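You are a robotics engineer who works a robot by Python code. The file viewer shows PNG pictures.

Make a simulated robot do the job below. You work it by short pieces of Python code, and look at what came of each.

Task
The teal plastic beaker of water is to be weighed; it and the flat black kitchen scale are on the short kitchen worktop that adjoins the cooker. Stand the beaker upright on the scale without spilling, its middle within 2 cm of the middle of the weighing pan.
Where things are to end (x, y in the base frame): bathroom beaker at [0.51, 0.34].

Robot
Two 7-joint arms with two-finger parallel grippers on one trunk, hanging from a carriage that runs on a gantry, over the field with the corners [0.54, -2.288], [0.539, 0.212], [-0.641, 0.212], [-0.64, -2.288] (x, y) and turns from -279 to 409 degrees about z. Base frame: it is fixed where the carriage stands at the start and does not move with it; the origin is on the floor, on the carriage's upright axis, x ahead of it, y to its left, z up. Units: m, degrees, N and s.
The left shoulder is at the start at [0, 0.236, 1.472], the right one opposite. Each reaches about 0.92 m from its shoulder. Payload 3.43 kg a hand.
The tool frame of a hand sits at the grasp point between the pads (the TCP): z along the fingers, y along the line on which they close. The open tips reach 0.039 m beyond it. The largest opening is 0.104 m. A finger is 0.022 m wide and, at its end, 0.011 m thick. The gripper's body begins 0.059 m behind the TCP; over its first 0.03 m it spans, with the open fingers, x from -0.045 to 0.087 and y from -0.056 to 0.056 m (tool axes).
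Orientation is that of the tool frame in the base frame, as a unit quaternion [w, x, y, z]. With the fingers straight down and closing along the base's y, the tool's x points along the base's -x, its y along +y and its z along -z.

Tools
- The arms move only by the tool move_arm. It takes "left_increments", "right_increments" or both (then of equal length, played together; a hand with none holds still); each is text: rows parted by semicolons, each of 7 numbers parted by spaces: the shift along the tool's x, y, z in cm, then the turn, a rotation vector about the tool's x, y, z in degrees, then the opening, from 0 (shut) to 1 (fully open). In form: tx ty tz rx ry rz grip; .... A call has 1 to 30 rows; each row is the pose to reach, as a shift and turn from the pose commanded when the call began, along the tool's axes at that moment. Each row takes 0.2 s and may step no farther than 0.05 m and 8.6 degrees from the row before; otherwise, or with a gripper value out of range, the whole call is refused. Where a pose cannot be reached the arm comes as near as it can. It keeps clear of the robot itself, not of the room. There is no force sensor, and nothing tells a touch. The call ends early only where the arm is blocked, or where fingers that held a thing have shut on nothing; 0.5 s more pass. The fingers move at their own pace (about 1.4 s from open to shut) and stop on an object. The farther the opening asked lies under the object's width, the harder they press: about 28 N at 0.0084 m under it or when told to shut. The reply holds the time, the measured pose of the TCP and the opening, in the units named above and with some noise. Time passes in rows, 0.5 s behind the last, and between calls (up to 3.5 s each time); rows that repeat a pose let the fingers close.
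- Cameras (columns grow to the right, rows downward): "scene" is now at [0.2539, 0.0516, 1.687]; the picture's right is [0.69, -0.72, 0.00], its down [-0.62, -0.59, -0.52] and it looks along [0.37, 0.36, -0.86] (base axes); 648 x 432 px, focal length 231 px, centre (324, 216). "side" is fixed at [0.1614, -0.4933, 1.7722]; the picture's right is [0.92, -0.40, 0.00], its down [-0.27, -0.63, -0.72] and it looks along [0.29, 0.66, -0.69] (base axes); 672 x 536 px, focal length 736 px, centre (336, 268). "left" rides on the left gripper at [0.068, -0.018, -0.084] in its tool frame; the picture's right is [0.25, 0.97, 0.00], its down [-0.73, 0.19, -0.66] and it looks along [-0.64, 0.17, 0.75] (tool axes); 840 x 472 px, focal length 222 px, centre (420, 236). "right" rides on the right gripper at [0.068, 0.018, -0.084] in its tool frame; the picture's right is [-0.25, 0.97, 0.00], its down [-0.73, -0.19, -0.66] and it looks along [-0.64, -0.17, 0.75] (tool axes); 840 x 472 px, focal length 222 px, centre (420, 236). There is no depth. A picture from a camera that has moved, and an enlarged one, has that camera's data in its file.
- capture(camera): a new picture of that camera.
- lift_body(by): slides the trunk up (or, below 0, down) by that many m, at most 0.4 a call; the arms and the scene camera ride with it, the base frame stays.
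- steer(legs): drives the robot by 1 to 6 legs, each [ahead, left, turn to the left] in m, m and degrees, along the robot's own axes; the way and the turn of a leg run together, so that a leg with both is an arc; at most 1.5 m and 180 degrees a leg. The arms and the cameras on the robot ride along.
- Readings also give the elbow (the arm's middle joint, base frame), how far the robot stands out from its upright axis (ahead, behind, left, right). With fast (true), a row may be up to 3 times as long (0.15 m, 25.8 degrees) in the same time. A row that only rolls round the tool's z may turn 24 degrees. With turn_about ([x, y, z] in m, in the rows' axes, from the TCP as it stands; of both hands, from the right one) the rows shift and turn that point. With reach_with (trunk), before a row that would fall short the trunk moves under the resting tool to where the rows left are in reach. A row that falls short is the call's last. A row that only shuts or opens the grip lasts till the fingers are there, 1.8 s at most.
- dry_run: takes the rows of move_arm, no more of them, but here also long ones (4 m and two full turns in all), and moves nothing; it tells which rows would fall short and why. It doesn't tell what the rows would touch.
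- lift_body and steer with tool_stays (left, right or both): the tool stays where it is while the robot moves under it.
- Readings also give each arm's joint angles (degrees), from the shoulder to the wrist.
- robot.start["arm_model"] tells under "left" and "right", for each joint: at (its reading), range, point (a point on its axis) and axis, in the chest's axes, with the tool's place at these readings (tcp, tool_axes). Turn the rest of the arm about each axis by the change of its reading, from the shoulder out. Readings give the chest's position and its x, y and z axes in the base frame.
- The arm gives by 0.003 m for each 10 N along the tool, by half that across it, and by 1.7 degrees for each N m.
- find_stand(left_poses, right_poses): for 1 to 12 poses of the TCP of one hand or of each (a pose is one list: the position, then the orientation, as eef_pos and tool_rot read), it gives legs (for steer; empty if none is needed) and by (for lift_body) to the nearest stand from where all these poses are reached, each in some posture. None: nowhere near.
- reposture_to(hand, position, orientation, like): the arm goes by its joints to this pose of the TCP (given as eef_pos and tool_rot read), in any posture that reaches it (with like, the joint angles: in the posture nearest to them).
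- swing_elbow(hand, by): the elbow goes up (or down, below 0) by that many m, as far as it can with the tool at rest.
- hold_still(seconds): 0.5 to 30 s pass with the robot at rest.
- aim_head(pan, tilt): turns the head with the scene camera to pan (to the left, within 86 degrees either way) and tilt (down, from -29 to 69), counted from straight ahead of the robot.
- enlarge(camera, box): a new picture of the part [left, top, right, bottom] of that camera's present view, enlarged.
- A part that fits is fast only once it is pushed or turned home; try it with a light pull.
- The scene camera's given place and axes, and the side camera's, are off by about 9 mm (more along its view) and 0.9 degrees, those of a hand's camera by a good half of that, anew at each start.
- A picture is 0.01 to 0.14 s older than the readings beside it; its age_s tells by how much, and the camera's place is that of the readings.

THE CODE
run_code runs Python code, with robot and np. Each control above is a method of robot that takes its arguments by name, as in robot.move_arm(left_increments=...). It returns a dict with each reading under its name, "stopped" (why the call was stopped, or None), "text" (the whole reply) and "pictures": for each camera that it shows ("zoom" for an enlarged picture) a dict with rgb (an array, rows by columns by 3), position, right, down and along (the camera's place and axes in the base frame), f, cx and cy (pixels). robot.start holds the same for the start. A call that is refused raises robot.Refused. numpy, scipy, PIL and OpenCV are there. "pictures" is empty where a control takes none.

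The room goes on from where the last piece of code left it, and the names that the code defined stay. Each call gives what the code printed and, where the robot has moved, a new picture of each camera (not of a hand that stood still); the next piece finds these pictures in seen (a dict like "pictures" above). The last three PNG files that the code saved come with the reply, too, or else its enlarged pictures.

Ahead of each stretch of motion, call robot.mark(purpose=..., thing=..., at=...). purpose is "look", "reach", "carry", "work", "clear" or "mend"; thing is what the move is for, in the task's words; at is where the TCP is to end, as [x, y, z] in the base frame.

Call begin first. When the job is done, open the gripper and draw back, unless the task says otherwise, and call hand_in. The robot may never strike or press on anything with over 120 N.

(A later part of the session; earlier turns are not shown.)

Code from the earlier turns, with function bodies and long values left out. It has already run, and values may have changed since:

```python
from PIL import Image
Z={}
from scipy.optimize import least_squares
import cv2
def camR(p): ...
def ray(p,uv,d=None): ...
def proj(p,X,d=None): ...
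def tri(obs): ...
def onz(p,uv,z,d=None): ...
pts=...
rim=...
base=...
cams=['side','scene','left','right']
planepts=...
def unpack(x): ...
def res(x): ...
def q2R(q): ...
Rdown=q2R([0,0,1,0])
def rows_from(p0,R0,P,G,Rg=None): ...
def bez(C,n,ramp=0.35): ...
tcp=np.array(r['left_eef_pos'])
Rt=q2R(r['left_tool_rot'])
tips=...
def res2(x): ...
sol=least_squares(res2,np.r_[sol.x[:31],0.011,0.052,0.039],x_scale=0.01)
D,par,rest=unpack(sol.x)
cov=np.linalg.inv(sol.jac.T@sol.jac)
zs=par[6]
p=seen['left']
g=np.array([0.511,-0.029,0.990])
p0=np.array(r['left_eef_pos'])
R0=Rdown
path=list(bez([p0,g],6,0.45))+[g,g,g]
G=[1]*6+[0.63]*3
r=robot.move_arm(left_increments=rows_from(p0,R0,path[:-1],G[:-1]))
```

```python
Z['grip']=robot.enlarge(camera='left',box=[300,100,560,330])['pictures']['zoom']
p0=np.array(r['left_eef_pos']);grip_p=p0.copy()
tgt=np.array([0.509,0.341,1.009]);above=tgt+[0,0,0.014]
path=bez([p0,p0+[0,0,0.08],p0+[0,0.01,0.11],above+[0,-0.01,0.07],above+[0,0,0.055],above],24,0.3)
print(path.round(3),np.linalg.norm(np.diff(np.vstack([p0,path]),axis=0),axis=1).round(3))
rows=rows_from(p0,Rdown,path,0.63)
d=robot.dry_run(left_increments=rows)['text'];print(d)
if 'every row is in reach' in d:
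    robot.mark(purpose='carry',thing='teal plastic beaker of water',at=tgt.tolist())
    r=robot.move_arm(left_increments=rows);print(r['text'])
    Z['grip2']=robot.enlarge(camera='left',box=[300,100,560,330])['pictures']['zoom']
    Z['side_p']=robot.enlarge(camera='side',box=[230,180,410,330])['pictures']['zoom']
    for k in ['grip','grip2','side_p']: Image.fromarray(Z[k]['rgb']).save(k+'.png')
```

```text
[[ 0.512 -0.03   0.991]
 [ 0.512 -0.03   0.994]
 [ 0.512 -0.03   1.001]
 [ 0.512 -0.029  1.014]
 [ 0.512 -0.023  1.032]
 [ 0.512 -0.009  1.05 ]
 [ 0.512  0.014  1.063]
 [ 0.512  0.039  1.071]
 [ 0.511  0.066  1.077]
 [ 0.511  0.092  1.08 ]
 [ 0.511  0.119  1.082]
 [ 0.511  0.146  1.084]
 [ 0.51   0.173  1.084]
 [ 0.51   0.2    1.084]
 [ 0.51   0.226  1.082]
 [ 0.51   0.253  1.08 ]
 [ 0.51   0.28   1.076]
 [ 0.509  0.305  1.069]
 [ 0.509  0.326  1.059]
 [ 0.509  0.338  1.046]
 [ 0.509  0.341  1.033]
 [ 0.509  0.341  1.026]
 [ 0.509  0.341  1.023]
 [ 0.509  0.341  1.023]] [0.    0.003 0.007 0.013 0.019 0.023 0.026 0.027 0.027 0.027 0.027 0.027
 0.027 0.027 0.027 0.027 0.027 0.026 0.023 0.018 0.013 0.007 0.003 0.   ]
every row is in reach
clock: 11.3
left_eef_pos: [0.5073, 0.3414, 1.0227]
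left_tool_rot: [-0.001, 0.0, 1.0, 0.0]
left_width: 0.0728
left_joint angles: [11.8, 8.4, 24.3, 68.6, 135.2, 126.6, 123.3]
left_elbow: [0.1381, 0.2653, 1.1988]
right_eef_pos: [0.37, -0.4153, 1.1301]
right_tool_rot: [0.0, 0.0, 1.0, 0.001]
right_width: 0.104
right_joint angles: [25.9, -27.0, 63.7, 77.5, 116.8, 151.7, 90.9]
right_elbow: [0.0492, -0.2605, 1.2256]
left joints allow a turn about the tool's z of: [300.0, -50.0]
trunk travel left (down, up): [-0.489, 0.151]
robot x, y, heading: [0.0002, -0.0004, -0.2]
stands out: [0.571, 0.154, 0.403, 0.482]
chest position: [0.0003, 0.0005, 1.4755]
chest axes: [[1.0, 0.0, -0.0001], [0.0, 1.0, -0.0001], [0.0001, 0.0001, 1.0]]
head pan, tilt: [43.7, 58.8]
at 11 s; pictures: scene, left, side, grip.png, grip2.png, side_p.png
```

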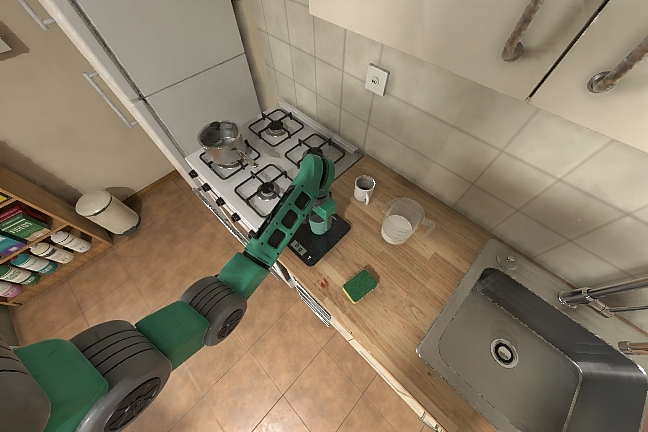

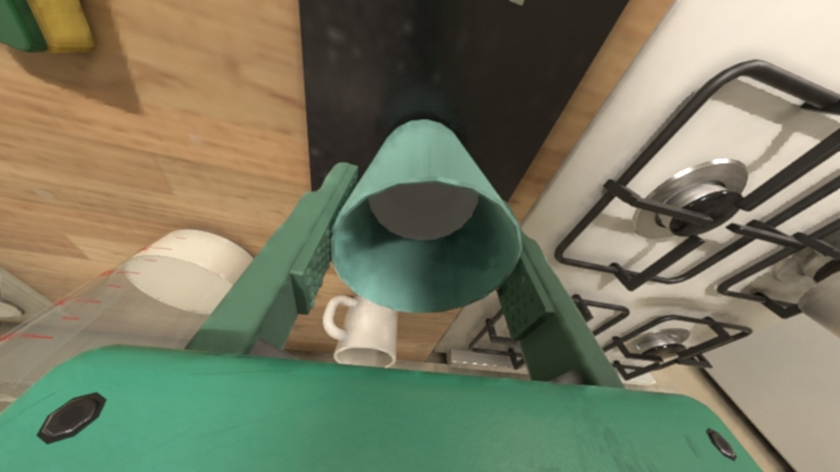

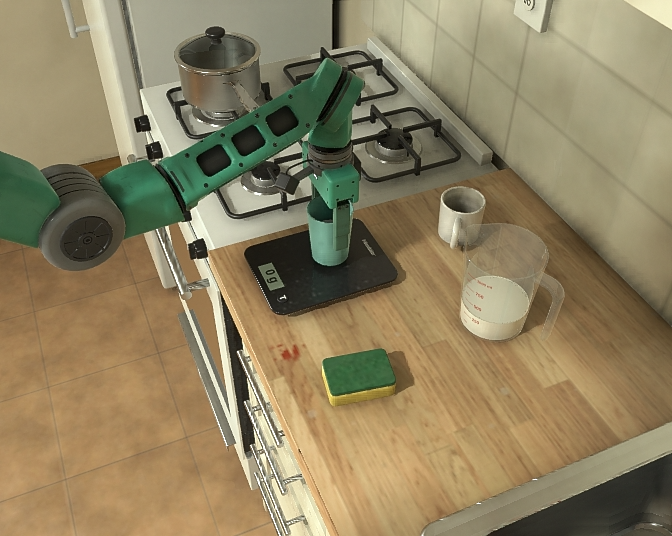

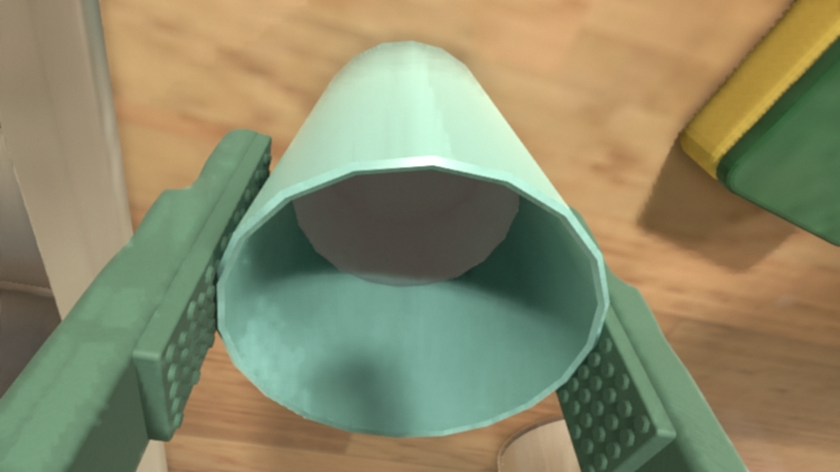

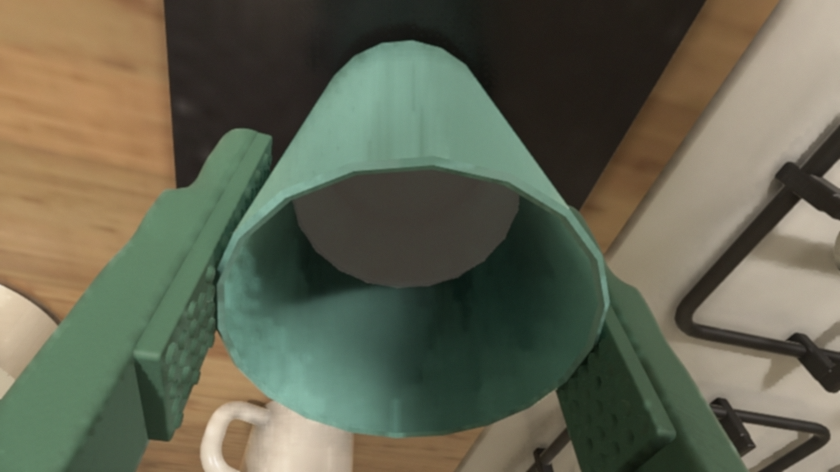

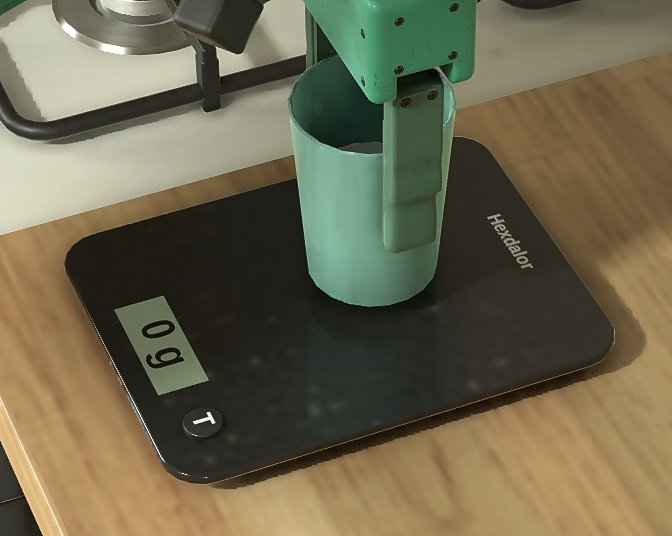

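```python
p0=np.array(r['left_eef_pos'])
L=[(309,275),(318,290),(341,302),(370,306),(400,302),(424,290),(435,272)]
f=least_squares(lambda x:[np.hypot(*(onz(Z['side_p'],uv,x[1],D['side'])[:2]-[x[0],p0[1]]))-par[5] for uv in L],[0.507,0.944]);print('base x,z',f.x)
end=np.array([0.508,0.3414,1.0080])
robot.mark(purpose='carry',thing='teal plastic beaker of water',at=end.tolist())
r=robot.move_arm(left_increments=rows_from(p0,Rdown,bez([p0,end],4,0.45),0.63));print(r['text'])
Z['side_p']=robot.enlarge(camera='side',box=[230,180,410,330])['pictures']['zoom']
Image.fromarray(Z['side_p']['rgb']).save('side_p.png')
```

```text
base x,z [0.50636349 0.94611757]
clock: 12.5
left_eef_pos: [0.5102, 0.3422, 1.0086]
left_tool_rot: [-0.001, 0.0, 1.0, -0.001]
left_width: 0.0728
left_joint angles: [11.8, 9.2, 22.6, 67.6, 137.1, 123.6, 125.2]
left_elbow: [0.1406, 0.2652, 1.1964]
right_eef_pos: [0.3702, -0.4152, 1.1301]
right_tool_rot: [0.0, 0.0, 1.0, 0.001]
right_width: 0.104
right_joint angles: [25.9, -27.0, 63.6, 77.5, 116.8, 151.7, 90.9]
right_elbow: [0.0492, -0.2605, 1.2256]
left joints allow a turn about the tool's z of: [300.0, -40.0]
trunk travel left (down, up): [-0.489, 0.151]
robot x, y, heading: [0.0002, -0.0004, -0.2]
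stands out: [0.573, 0.154, 0.404, 0.482]
chest position: [0.0005, 0.0005, 1.4755]
chest axes: [[1.0, 0.0, 0.0001], [0.0, 1.0, 0.0], [-0.0001, 0.0, 1.0]]
head pan, tilt: [43.7, 58.8]
at 13 s; pictures: scene, left, side, side_p.png
```

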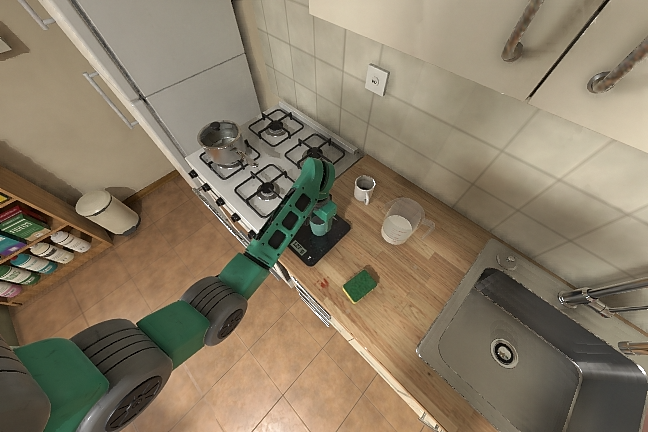

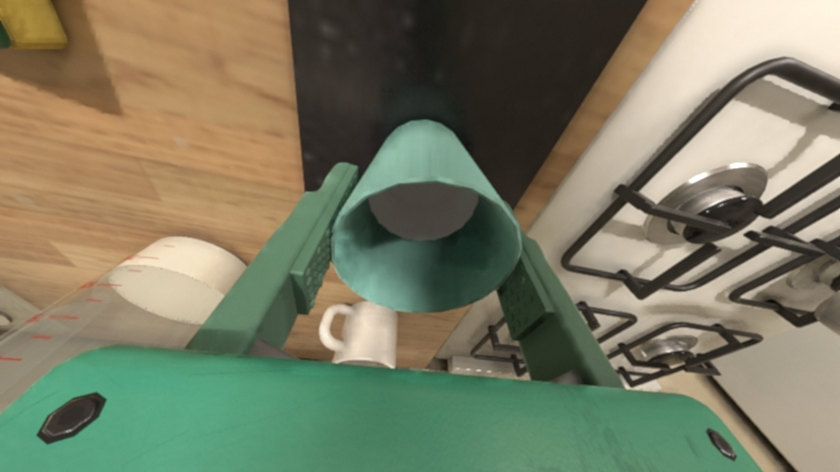

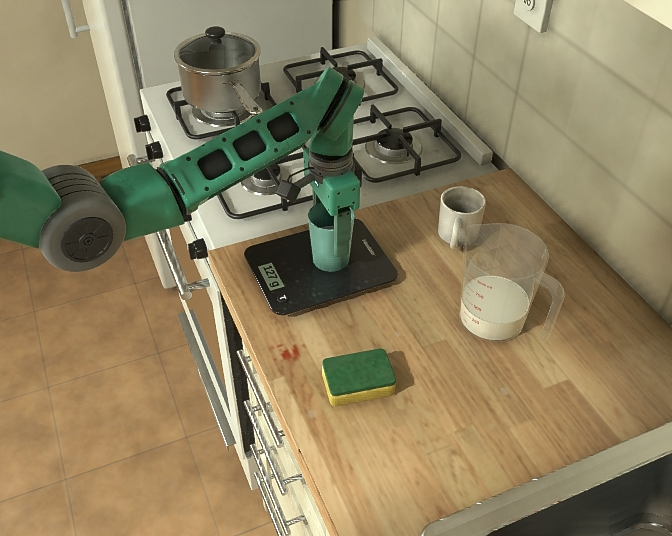

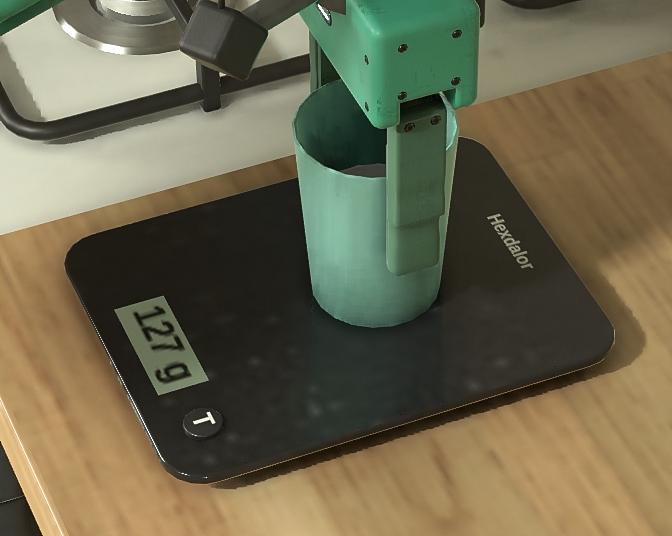

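```python
p0=np.array(r['left_eef_pos'])
end=np.array([0.44,0.33,1.17])
path=[p0]+list(bez([p0,p0+[0,0,0.10],p0+[0,0,0.15],end],9,0.35))
print(np.round(path,3))
robot.mark(purpose='clear',thing='teal plastic beaker of water',at=end.tolist())
r=robot.move_arm(left_increments=rows_from(p0,Rdown,path,1));print(r['text'])
Z['side_f']=robot.enlarge(camera='side',box=[230,180,410,330])['pictures']['zoom']
Z['left_f']=robot.enlarge(camera='left',box=[290,30,540,260])['pictures']['zoom']
for k in ['side_f','left_f']:
    p=Z[k];im=p['rgb'].copy();a=np.linspace(0,2*np.pi,30)
    for z,rad in((par[2]-par[4]+par[6],par[3]),(par[6],par[5])):
        for uv in proj(p,np.stack([0.51+rad*np.cos(a),0.34+rad*np.sin(a),z+0*a],1),D[k[:4]]):
            cv2.circle(im,tuple(int(round(x)) for x in uv),1,(255,0,0),-1)
    Image.fromarray(im).save(k+'.png')
```

```text
[[0.51  0.342 1.009]
 [0.51  0.342 1.011]
 [0.51  0.342 1.027]
 [0.51  0.342 1.057]
 [0.508 0.342 1.091]
 [0.501 0.341 1.124]
 [0.483 0.337 1.152]
 [0.457 0.333 1.166]
 [0.443 0.33  1.17 ]
 [0.44  0.33  1.17 ]]
clock: 16.1
left_eef_pos: [0.4387, 0.3287, 1.17]
left_tool_rot: [-0.001, 0.0, 1.0, -0.001]
left_width: 0.1042
left_joint angles: [12.0, -16.2, 63.7, 70.8, 104.8, 165.0, 92.7]
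left_elbow: [0.0984, 0.2586, 1.2375]
right_eef_pos: [0.3701, -0.4152, 1.1301]
right_tool_rot: [0.0, 0.0, 1.0, 0.001]
right_width: 0.104
right_joint angles: [25.9, -27.0, 63.7, 77.5, 116.8, 151.7, 90.9]
right_elbow: [0.0492, -0.2605, 1.2256]
left joints allow a turn about the tool's z of: [280.0, -70.0]
trunk travel left (down, up): [-0.489, 0.151]
robot x, y, heading: [0.0002, -0.0004, -0.2]
stands out: [0.489, 0.154, 0.395, 0.482]
chest position: [0.0004, 0.0005, 1.4755]
chest axes: [[1.0, 0.0, 0.0], [0.0, 1.0, 0.0], [0.0, 0.0, 1.0]]
head pan, tilt: [43.7, 58.8]
at 16 s; pictures: scene, left, side, side_f.png, left_f.png
```

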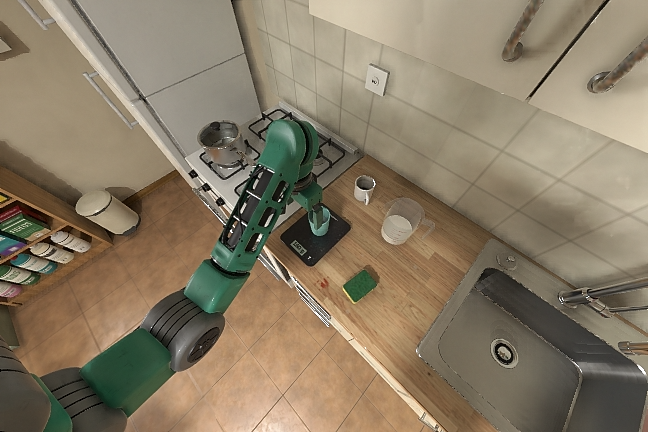

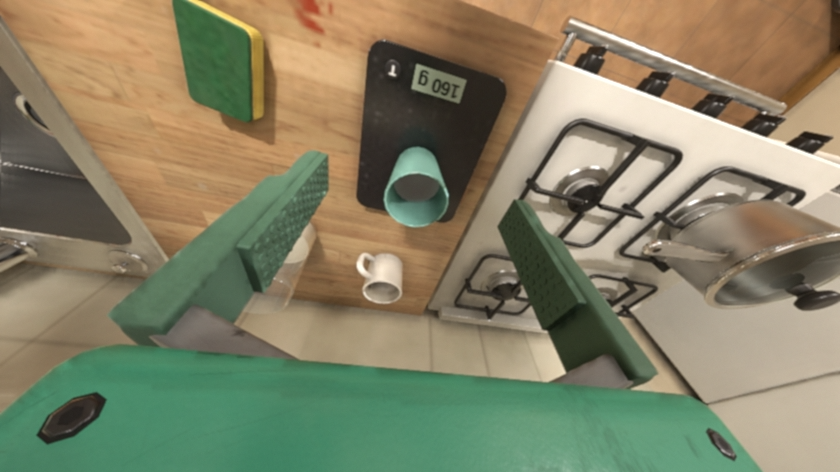

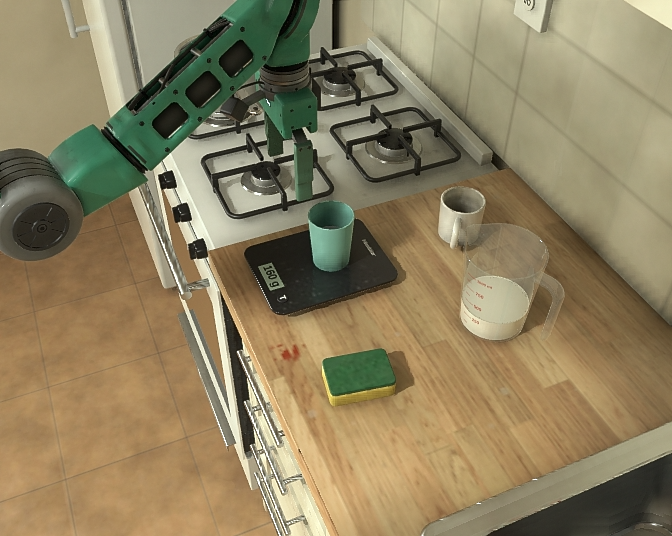

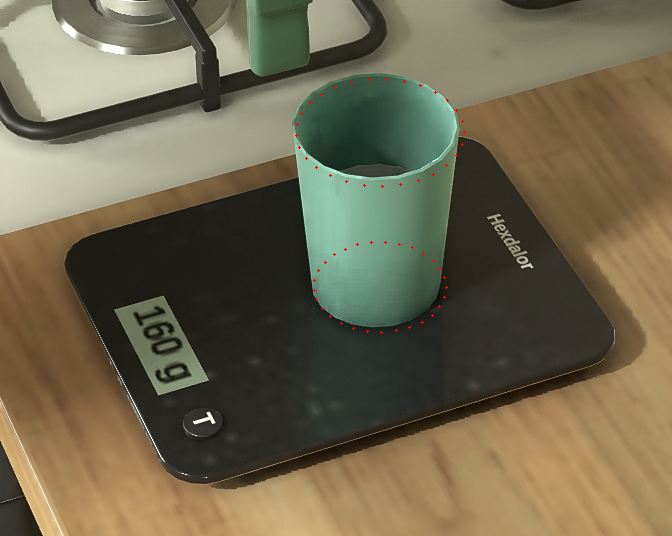

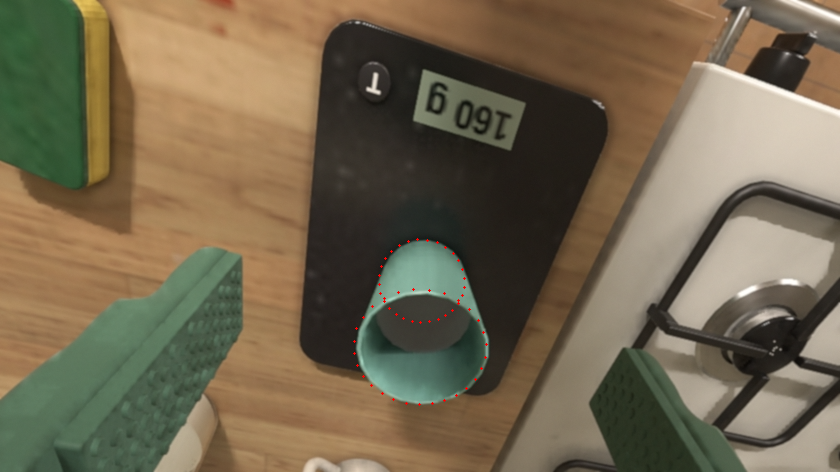

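Request:
hand_in()

```text
Handed in.
```

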